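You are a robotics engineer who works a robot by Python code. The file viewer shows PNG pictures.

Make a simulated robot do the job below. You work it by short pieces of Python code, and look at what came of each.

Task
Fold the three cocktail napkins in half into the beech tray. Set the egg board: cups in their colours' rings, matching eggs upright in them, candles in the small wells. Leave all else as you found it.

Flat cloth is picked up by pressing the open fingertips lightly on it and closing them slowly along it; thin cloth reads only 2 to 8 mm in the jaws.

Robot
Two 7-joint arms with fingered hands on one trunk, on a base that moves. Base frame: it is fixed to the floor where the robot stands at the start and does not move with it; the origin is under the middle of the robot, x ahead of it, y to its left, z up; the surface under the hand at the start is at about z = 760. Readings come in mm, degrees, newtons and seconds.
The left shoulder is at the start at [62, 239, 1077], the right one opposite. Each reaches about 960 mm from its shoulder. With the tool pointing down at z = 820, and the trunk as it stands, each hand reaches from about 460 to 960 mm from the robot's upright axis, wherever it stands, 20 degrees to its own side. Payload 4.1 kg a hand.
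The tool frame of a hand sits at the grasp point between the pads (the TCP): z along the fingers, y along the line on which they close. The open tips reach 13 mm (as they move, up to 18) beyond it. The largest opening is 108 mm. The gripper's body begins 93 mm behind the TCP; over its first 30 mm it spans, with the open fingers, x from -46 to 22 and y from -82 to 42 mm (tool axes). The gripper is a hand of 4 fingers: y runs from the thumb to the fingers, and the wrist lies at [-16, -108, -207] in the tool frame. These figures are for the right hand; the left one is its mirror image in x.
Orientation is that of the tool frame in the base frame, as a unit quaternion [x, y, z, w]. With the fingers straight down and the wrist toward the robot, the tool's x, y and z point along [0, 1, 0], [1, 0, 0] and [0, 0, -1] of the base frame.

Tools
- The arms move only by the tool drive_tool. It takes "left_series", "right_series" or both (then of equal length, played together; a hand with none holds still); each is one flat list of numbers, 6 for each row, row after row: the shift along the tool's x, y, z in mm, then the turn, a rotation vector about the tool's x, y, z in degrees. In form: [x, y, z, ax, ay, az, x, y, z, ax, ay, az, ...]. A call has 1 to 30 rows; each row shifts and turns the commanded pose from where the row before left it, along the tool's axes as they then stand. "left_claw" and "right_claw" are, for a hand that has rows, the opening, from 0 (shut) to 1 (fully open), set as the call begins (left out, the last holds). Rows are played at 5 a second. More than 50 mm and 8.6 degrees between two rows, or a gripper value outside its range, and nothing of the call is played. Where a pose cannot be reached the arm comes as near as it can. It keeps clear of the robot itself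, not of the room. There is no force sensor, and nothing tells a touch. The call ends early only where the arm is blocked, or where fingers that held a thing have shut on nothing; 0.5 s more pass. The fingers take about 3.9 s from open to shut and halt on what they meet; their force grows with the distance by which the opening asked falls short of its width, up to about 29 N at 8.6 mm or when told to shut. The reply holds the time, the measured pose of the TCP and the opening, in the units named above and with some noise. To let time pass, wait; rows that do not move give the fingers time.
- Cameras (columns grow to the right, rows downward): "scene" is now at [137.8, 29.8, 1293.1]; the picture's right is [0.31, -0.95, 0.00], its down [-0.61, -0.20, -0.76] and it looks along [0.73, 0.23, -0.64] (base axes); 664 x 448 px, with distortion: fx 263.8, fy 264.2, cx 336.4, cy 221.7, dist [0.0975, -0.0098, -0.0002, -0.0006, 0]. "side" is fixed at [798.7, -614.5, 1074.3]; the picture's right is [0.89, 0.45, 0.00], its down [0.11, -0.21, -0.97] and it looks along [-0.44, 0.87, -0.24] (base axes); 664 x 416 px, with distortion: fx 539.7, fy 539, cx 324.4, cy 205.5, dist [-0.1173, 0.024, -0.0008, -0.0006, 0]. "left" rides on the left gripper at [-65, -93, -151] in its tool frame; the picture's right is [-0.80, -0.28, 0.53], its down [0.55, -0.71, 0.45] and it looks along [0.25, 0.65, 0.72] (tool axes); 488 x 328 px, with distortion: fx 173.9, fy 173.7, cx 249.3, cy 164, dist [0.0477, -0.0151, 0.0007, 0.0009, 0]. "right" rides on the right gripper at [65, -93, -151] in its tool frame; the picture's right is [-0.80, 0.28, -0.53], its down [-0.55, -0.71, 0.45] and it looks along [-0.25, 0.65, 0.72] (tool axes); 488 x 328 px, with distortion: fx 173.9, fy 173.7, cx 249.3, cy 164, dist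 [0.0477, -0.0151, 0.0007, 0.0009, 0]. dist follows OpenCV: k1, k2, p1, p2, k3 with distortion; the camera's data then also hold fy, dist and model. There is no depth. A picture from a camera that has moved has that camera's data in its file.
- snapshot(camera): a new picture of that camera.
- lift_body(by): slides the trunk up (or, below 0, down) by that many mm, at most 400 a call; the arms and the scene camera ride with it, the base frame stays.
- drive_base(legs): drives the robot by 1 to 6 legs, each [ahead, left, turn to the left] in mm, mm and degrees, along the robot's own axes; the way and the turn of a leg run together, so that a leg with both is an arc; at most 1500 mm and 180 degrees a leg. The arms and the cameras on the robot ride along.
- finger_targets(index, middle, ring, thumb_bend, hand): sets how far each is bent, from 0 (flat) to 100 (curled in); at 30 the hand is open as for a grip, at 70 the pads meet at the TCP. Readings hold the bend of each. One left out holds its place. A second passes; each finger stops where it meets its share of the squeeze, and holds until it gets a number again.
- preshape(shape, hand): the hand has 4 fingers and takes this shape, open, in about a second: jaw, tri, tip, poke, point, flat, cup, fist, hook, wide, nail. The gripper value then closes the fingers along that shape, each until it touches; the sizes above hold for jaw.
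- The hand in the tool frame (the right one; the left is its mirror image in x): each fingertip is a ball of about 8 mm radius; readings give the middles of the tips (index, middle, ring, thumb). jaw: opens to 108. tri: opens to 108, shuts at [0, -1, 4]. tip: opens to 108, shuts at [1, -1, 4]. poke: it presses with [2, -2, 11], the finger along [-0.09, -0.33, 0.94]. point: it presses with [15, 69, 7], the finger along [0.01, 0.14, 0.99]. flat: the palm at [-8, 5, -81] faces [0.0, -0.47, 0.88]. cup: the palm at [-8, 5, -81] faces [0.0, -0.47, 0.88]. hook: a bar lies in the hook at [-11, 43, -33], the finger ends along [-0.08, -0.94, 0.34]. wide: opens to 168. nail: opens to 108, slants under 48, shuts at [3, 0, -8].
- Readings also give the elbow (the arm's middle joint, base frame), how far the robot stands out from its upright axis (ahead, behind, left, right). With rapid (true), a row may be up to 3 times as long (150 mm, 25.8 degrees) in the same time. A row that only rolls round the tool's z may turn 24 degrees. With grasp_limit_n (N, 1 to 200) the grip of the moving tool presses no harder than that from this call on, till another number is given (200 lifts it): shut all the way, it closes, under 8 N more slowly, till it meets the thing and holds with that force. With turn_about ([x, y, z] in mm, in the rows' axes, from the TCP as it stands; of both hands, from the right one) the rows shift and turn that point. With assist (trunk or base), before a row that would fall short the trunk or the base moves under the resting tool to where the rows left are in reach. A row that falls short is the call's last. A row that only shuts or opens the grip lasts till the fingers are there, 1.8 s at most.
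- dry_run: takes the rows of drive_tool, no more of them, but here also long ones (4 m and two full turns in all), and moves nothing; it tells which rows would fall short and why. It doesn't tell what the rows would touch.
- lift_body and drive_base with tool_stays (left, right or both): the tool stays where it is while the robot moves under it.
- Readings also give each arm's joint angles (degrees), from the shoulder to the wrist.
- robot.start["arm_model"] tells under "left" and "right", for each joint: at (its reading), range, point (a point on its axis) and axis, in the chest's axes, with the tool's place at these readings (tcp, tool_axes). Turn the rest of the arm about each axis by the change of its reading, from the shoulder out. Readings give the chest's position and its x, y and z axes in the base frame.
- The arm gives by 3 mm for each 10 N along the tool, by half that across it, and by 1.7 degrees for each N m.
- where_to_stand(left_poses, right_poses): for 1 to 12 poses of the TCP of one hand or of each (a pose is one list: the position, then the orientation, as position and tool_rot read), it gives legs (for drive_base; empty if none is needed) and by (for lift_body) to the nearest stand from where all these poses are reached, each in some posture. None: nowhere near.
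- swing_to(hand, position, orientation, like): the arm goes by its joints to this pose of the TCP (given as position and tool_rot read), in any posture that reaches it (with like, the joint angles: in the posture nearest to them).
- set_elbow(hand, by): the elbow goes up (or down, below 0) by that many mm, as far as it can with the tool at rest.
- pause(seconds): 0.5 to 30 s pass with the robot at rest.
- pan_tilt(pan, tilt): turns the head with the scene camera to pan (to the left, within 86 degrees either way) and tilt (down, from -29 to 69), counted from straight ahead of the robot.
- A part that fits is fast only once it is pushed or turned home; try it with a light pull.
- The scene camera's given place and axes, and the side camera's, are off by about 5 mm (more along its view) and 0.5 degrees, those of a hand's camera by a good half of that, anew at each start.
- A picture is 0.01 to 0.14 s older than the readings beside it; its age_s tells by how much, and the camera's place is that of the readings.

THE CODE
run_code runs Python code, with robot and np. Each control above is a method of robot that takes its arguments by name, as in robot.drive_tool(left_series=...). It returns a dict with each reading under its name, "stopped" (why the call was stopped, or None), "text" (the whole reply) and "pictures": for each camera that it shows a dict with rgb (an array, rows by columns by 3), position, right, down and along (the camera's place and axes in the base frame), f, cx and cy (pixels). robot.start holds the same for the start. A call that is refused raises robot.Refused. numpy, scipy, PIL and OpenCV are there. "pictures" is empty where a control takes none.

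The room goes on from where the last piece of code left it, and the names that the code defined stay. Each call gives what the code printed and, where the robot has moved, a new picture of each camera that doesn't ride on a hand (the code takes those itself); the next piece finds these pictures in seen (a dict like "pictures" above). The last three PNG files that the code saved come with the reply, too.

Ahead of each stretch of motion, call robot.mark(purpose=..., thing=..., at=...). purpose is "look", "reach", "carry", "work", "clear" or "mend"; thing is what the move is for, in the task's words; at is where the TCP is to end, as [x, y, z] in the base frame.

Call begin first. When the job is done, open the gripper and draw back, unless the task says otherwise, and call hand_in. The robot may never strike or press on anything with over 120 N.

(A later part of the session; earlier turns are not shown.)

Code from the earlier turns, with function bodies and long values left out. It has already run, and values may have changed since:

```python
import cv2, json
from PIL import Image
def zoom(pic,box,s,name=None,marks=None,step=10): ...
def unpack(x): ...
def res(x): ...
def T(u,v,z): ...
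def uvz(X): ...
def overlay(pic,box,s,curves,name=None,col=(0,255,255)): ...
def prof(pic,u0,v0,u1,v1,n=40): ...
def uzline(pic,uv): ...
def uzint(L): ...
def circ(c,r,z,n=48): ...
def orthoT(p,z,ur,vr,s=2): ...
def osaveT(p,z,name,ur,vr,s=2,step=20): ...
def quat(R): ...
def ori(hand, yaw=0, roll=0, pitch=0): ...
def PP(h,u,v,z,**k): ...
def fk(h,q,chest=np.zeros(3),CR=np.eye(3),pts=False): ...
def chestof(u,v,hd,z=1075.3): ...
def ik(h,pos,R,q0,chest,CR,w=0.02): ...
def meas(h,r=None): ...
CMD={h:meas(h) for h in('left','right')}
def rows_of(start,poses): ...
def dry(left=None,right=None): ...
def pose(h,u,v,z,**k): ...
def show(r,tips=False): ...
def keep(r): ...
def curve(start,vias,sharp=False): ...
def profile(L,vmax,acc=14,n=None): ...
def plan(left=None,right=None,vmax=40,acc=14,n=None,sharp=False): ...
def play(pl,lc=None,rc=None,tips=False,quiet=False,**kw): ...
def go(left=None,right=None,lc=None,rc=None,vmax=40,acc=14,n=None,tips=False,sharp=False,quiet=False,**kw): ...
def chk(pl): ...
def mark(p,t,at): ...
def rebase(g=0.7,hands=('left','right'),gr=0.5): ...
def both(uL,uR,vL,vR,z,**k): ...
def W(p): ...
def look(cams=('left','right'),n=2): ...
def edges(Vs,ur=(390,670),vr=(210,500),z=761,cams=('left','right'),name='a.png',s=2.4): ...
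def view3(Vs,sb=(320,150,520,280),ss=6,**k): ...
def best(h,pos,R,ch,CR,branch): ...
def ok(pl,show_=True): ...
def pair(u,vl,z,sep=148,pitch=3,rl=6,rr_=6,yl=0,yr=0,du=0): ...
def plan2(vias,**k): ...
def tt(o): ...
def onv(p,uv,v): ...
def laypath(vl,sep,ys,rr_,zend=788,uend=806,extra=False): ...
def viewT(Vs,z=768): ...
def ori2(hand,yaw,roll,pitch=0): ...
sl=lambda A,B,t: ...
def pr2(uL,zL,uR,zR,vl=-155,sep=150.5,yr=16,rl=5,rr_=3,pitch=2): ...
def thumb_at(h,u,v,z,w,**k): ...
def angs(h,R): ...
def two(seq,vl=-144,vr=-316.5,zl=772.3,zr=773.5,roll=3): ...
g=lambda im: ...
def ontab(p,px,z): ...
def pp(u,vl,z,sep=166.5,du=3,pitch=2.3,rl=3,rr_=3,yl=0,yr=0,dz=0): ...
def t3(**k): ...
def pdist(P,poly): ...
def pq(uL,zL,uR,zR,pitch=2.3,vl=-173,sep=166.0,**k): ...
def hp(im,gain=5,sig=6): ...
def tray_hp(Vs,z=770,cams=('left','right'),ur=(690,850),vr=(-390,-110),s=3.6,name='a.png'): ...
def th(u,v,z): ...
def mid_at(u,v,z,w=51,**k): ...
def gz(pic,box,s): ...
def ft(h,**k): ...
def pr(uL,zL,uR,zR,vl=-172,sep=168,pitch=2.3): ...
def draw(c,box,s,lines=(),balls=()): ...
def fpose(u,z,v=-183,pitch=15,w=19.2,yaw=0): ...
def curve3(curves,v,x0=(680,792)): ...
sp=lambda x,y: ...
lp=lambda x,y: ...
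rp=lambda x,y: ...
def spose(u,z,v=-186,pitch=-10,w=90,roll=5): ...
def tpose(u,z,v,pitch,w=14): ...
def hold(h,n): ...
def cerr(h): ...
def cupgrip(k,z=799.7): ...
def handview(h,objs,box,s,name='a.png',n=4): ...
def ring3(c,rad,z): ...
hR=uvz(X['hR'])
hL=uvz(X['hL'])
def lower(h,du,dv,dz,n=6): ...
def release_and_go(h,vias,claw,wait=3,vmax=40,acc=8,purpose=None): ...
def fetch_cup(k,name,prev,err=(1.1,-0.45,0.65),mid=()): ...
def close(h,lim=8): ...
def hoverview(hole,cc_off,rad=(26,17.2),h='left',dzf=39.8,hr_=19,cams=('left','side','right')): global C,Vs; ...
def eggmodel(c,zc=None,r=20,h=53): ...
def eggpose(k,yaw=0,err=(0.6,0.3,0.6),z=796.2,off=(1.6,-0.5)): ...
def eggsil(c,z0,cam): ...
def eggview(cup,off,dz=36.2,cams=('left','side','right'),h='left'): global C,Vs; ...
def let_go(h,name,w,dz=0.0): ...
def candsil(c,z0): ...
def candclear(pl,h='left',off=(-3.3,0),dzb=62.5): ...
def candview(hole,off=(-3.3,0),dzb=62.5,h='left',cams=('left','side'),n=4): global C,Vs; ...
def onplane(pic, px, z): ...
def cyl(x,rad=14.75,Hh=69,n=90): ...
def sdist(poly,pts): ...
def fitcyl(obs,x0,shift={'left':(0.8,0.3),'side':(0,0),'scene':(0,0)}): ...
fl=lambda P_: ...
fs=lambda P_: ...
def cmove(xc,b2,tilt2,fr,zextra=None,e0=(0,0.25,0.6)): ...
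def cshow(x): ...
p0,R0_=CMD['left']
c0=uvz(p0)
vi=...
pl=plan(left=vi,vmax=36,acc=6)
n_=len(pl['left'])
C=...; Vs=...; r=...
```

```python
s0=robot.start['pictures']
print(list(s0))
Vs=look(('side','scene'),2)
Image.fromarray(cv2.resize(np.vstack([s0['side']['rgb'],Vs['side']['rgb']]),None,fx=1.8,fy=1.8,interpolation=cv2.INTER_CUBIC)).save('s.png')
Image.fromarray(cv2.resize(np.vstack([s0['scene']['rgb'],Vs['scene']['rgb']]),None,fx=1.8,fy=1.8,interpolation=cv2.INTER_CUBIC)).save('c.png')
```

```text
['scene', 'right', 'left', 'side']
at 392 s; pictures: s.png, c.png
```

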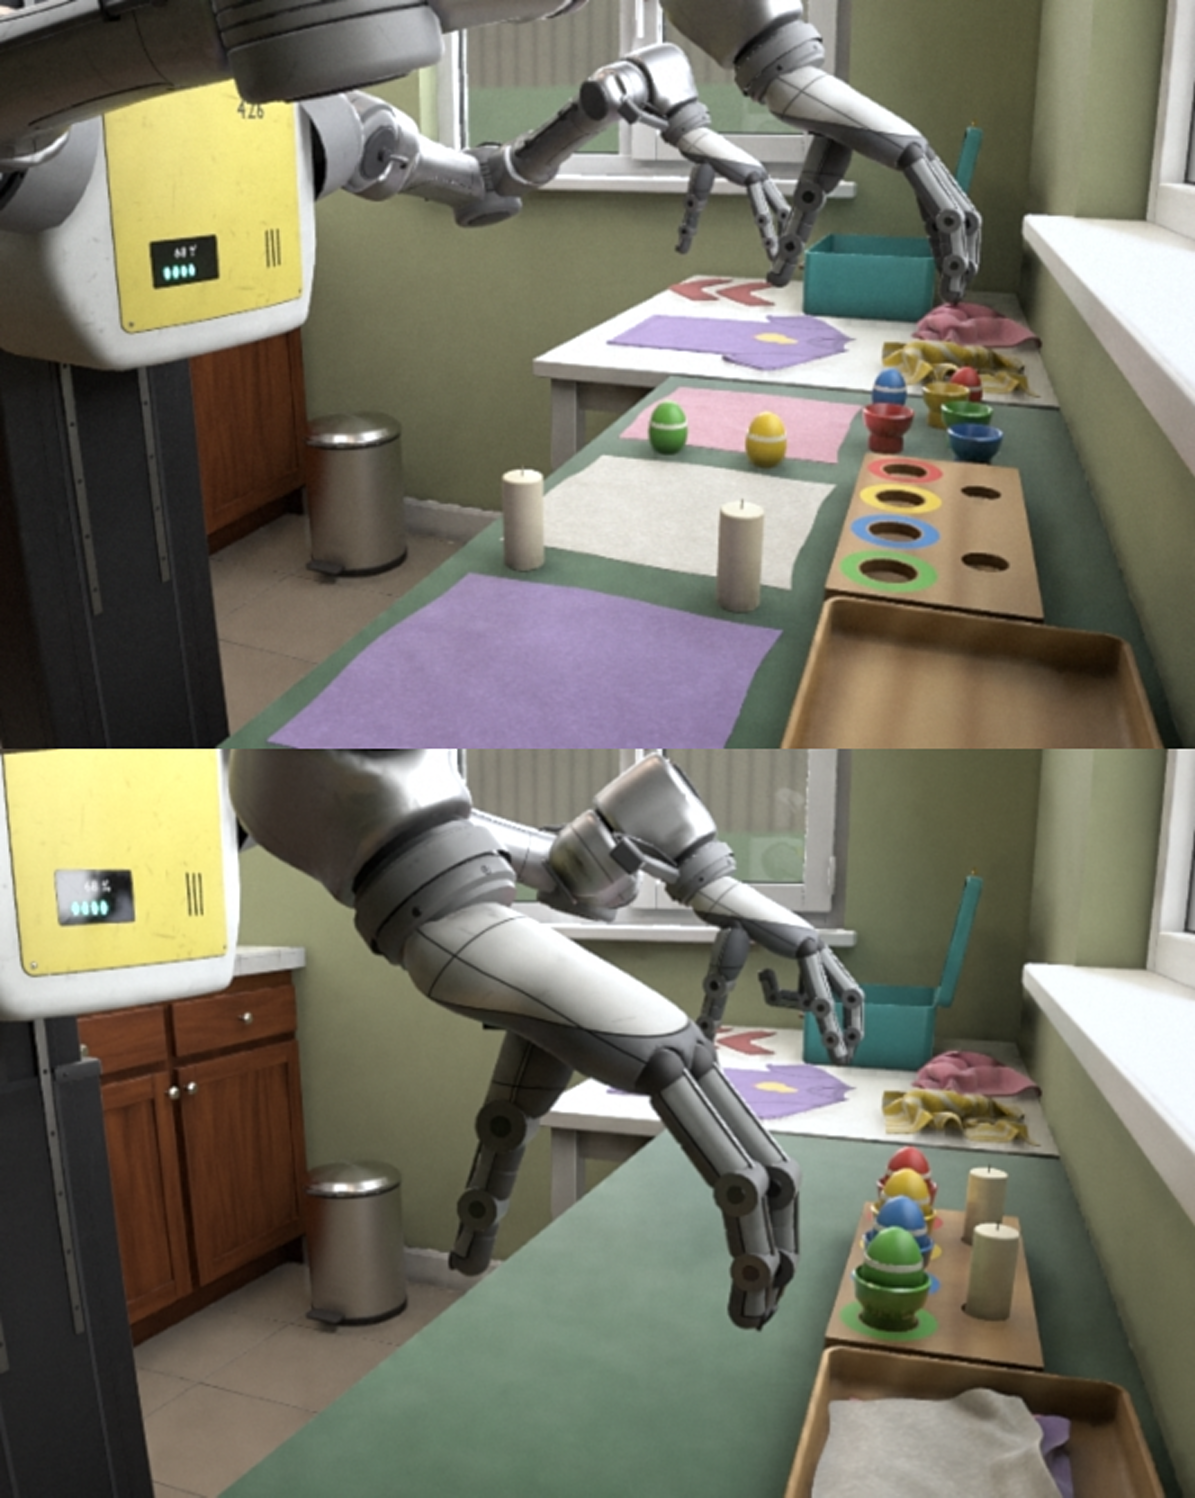

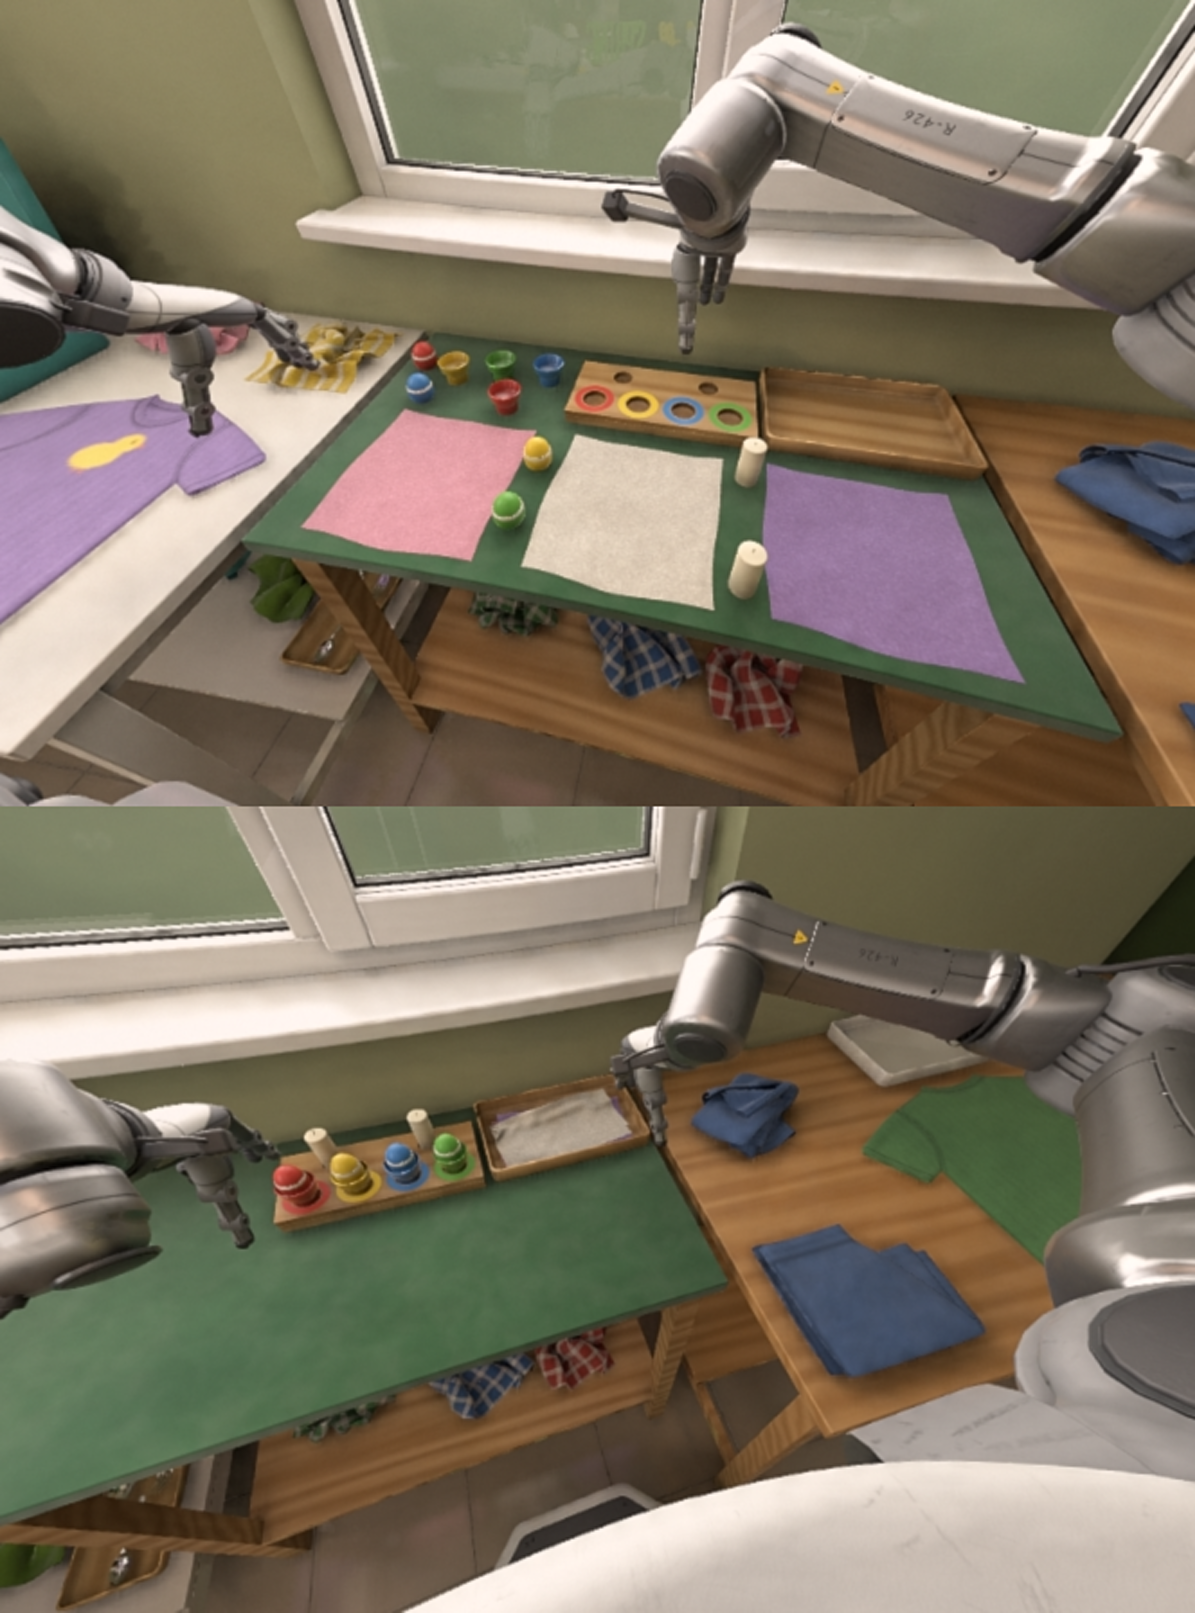

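Request:
hand_in()

```text
Handed in.
```

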